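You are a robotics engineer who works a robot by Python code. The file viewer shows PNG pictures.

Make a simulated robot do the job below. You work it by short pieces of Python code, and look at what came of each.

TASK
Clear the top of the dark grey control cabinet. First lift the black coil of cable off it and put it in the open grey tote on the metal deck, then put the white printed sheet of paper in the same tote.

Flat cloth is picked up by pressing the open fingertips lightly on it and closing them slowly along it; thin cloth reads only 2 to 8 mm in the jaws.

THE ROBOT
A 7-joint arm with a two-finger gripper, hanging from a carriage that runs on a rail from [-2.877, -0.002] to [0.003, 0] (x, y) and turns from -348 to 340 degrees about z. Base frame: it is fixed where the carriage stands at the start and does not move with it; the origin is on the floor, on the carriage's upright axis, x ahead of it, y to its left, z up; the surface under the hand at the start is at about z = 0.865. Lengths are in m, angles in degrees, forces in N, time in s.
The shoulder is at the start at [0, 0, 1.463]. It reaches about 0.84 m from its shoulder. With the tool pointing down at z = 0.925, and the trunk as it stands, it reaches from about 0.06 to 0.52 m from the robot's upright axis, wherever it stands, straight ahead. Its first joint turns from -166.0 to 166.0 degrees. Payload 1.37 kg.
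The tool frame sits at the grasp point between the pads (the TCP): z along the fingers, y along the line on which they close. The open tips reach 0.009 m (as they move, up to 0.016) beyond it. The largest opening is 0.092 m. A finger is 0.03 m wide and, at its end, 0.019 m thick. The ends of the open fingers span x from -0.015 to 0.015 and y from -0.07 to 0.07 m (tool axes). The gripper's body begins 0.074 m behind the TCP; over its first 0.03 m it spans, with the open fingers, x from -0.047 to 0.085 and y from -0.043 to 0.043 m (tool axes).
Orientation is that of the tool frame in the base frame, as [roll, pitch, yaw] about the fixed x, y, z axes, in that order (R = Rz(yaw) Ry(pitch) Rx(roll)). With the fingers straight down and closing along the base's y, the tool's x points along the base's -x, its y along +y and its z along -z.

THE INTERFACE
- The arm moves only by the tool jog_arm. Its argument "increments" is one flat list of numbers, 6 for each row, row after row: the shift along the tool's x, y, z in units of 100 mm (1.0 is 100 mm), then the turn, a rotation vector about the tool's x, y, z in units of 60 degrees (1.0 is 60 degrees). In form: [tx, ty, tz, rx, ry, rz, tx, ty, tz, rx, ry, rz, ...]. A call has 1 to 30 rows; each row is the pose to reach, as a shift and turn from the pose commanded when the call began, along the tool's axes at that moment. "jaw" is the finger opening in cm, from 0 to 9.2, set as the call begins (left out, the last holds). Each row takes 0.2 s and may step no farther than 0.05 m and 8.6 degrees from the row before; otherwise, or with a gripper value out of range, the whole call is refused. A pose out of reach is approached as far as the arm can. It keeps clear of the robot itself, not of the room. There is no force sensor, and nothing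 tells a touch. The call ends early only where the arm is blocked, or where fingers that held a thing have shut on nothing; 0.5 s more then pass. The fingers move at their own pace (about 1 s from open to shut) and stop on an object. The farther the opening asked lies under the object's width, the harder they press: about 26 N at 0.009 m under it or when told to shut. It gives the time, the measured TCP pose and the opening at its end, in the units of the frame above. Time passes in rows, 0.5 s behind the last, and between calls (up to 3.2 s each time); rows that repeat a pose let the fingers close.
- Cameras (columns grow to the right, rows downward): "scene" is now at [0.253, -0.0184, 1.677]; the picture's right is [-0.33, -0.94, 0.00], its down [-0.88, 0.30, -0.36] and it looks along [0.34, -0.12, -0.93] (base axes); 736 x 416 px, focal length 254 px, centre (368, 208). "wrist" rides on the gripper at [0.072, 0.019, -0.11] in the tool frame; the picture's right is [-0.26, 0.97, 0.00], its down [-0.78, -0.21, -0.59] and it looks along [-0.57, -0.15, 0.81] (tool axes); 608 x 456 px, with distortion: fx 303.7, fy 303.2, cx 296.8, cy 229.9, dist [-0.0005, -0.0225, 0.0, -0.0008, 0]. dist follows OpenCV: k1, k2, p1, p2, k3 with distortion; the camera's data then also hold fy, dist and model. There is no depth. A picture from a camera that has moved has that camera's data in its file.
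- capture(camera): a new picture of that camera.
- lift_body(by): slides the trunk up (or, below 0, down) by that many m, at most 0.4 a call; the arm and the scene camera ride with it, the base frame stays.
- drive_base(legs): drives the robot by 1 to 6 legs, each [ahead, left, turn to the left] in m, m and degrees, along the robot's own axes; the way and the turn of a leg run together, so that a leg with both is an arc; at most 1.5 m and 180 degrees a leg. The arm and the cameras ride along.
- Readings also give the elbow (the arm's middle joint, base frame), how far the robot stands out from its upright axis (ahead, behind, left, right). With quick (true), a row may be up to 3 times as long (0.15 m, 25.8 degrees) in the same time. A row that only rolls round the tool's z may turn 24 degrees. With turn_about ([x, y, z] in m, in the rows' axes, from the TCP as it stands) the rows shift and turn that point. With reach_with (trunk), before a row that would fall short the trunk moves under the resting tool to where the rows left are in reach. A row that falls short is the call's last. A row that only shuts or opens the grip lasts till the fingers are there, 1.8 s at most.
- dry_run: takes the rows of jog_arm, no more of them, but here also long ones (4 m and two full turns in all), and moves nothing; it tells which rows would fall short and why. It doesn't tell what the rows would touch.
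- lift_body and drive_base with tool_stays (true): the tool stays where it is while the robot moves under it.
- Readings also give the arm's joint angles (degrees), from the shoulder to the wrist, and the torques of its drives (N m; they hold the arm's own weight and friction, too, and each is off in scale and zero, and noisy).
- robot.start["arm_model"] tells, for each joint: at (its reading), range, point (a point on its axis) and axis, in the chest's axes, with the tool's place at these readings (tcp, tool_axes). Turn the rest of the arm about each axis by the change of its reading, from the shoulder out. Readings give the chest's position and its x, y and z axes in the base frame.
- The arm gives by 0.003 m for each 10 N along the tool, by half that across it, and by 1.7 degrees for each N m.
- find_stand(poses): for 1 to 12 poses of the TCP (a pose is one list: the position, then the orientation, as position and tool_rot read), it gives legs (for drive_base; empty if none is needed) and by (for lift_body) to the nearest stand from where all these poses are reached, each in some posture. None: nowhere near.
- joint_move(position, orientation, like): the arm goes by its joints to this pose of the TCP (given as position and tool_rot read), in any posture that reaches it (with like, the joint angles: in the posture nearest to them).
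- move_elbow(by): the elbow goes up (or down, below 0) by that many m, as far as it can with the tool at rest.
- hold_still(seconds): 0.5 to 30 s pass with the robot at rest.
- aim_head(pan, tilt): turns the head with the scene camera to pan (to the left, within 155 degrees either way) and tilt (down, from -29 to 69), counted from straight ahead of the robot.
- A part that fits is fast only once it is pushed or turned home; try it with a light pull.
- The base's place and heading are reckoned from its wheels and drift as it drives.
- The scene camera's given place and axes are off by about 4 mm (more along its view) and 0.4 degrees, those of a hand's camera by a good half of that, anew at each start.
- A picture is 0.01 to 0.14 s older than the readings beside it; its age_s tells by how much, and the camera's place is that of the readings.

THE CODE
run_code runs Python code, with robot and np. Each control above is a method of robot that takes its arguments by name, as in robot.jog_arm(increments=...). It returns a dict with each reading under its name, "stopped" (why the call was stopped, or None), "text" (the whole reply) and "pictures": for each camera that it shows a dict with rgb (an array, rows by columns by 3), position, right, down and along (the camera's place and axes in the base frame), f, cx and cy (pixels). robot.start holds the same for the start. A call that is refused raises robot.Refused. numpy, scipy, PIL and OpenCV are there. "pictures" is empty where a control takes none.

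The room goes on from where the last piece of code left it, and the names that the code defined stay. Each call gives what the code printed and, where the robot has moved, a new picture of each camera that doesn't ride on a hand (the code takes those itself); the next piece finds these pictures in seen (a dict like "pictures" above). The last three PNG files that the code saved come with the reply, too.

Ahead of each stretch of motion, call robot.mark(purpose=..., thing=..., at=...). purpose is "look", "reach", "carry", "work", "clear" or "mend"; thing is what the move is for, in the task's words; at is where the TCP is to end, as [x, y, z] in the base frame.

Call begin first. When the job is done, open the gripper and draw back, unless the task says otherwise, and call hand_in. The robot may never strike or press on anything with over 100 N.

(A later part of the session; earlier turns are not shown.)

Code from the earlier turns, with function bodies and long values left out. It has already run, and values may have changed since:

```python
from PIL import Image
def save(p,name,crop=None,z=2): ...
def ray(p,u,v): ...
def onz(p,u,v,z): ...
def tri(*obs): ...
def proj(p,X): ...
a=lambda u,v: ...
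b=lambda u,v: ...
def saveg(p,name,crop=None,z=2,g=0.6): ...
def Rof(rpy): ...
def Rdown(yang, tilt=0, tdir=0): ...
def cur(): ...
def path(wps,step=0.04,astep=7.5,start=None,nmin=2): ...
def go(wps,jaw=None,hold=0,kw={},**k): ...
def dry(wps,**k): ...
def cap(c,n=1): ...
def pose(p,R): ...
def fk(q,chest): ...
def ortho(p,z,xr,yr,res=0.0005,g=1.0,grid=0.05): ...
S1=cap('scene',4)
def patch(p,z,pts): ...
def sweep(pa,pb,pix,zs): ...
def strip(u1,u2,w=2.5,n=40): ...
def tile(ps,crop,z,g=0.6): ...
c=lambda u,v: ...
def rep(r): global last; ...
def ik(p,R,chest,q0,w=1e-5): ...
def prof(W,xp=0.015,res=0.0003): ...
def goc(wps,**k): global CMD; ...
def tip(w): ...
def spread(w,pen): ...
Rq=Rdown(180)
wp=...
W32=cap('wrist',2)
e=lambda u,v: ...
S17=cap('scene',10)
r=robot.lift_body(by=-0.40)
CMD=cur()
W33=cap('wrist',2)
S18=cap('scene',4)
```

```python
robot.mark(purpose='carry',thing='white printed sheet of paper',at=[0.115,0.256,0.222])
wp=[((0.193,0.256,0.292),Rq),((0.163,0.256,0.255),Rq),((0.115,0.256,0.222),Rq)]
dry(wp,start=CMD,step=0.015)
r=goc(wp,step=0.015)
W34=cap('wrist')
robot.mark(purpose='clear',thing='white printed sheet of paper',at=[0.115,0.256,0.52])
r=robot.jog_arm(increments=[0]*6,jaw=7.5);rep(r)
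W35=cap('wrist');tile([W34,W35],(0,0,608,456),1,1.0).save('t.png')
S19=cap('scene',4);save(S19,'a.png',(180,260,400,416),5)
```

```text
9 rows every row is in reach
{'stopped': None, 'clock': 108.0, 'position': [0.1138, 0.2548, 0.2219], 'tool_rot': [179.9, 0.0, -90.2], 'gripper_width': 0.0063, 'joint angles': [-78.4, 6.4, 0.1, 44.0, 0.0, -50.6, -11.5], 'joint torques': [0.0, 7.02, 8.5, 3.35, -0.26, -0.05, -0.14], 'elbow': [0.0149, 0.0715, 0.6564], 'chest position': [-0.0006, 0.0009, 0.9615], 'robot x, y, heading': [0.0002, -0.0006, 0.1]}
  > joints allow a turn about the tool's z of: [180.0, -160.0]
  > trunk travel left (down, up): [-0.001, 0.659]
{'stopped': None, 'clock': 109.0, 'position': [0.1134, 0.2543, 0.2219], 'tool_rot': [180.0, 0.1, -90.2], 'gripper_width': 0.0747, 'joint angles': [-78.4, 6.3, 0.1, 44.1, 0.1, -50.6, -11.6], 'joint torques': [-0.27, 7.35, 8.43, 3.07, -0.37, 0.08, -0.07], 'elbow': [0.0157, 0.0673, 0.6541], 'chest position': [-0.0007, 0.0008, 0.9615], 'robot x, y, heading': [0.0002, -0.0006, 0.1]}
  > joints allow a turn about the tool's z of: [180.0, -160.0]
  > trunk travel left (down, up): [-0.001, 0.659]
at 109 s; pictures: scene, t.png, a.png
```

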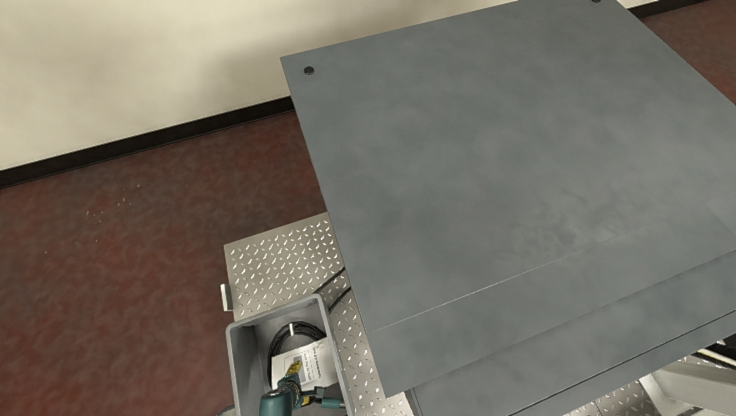

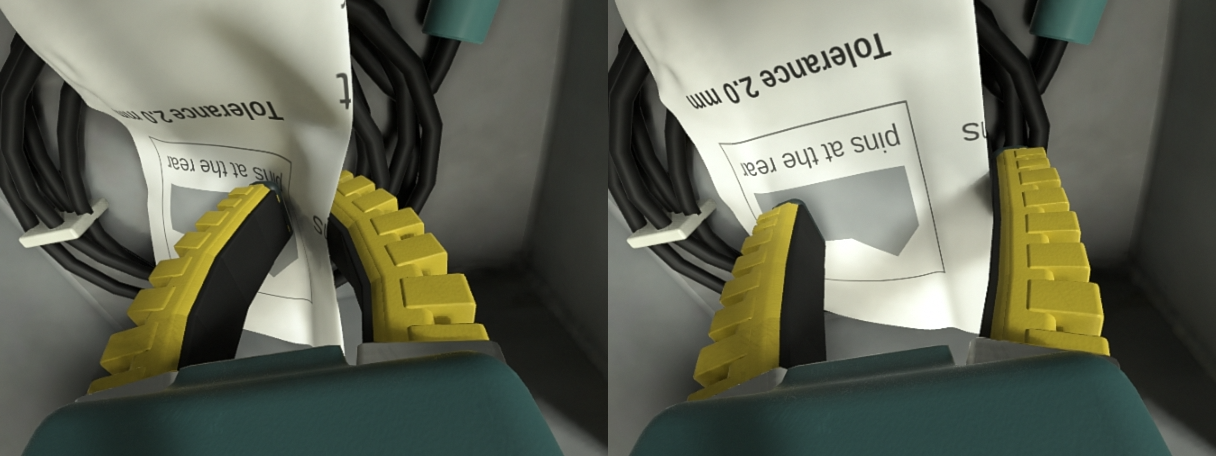

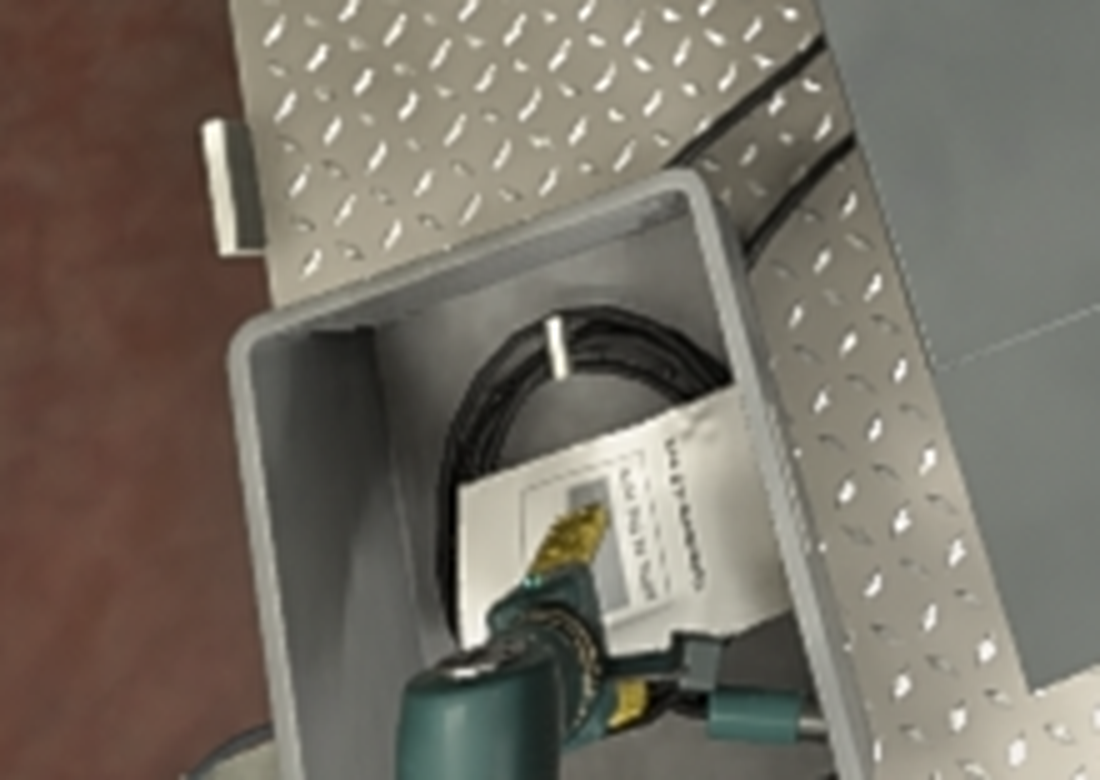

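```python
r=robot.lift_body(by=0.30);rep(r)
W36=cap('wrist',2);saveg(W36,'w.png',g=0.9)
S20=cap('scene',5);save(S20,'a.png',(200,260,420,416),5)
Image.fromarray(np.hstack([ortho(S,0.315,(-0.1,0.42),(0.05,0.5),res=0.0008) for S in (S1,S20)])).save('o.png')
```

```text
{'stopped': None, 'clock': 113.2, 'position': [0.1144, 0.2544, 0.5194], 'tool_rot': [179.9, -0.1, -90.1], 'gripper_width': 0.0747, 'joint angles': [-78.3, 6.3, 0.5, 43.7, 0.1, -50.5, -11.6], 'joint torques': [0.27, 6.92, 8.84, 3.44, -0.4, -0.03, -0.12], 'elbow': [0.0154, 0.0697, 0.9592], 'chest position': [-0.0005, 0.0003, 1.2613], 'robot x, y, heading': [0.0002, -0.0006, 0.1]}
  > trunk travel left (down, up): [-0.301, 0.359]
at 113 s; pictures: scene, w.png, a.png, o.png
```

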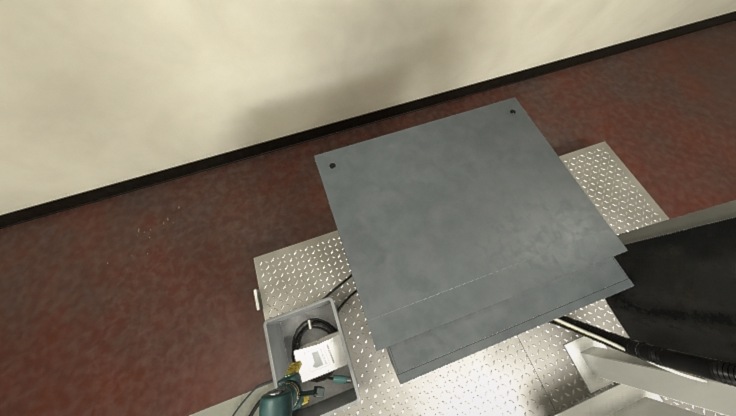

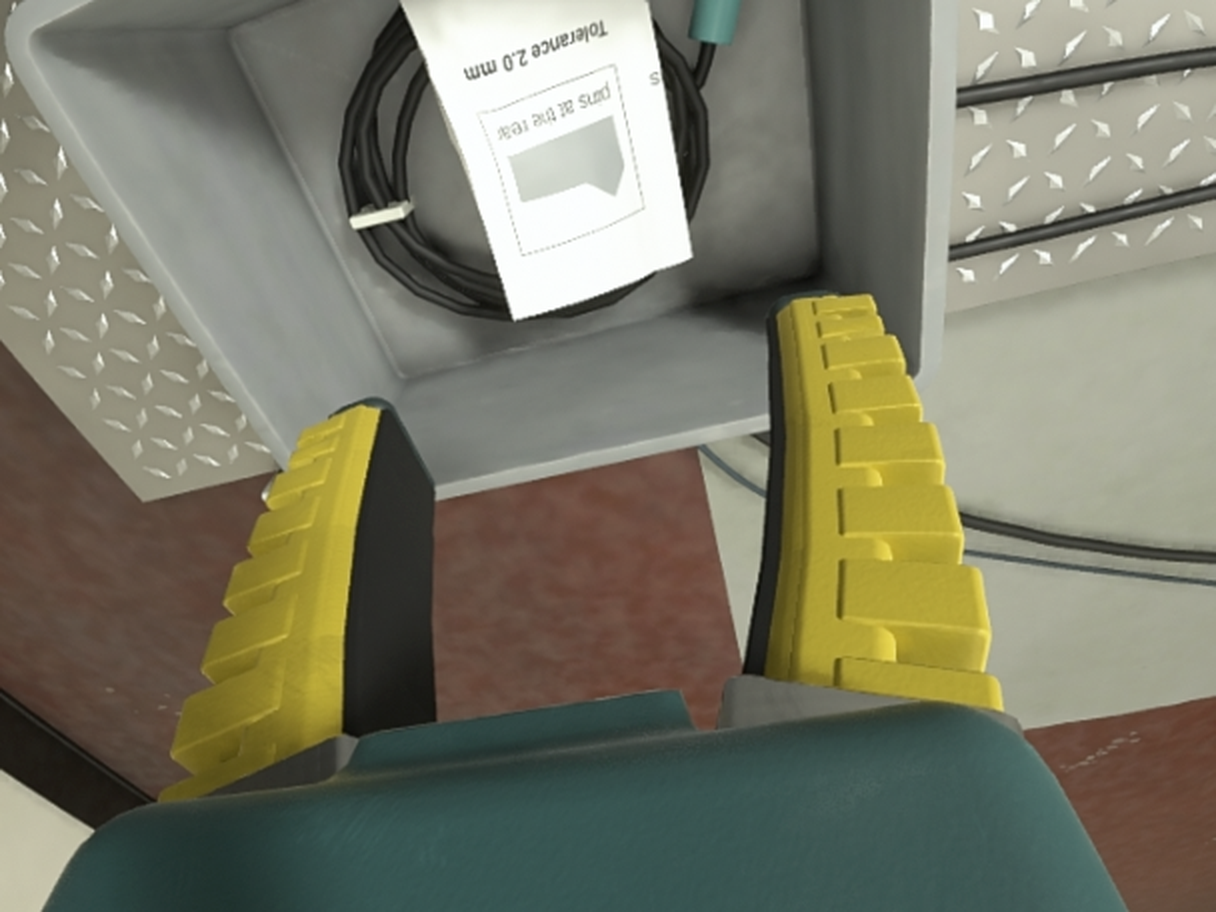

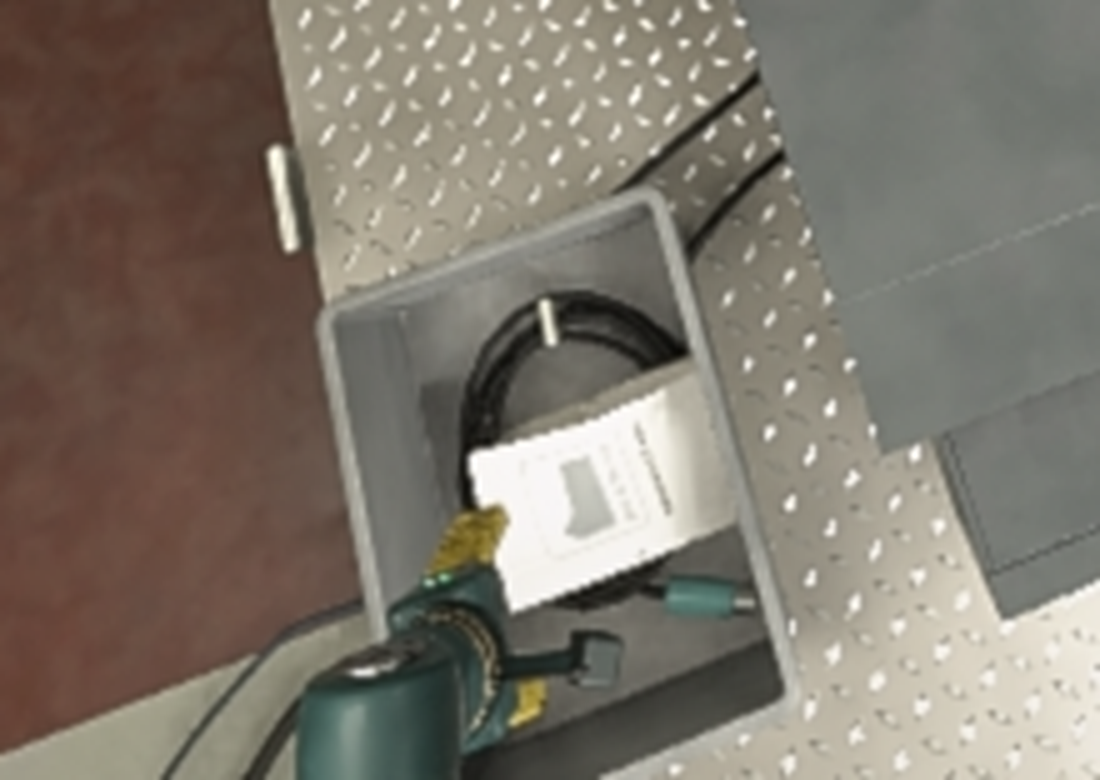

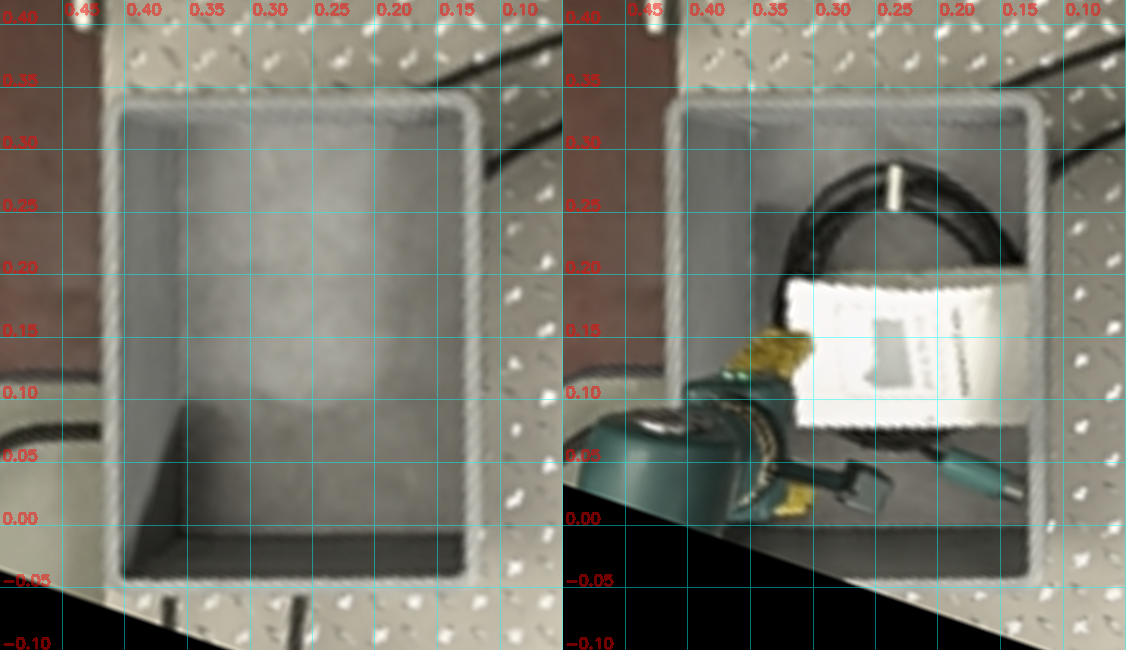

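```python
e=lambda u,v:(200+u/5-.5,260+v/5-.5)
print(tri((S20,*e(468,451)),(W36,*b(512,320))),tri((S20,*e(511,612)),(W36,*b(692,257))),tri((S20,*e(614,526)),(W36,*b(612,116))))
```

```text
(array([0.1962, 0.3405, 0.2241]), [0.0056, 0.0056]) (array([0.0558, 0.362 , 0.1281]), [0.0052, 0.0052]) (array([0.0997, 0.2304, 0.256 ]), [0.0051, 0.0051])
at 113 s; pictures: none, as the robot has not moved
```

Request:
hand_in()

```text
Handed in.
```

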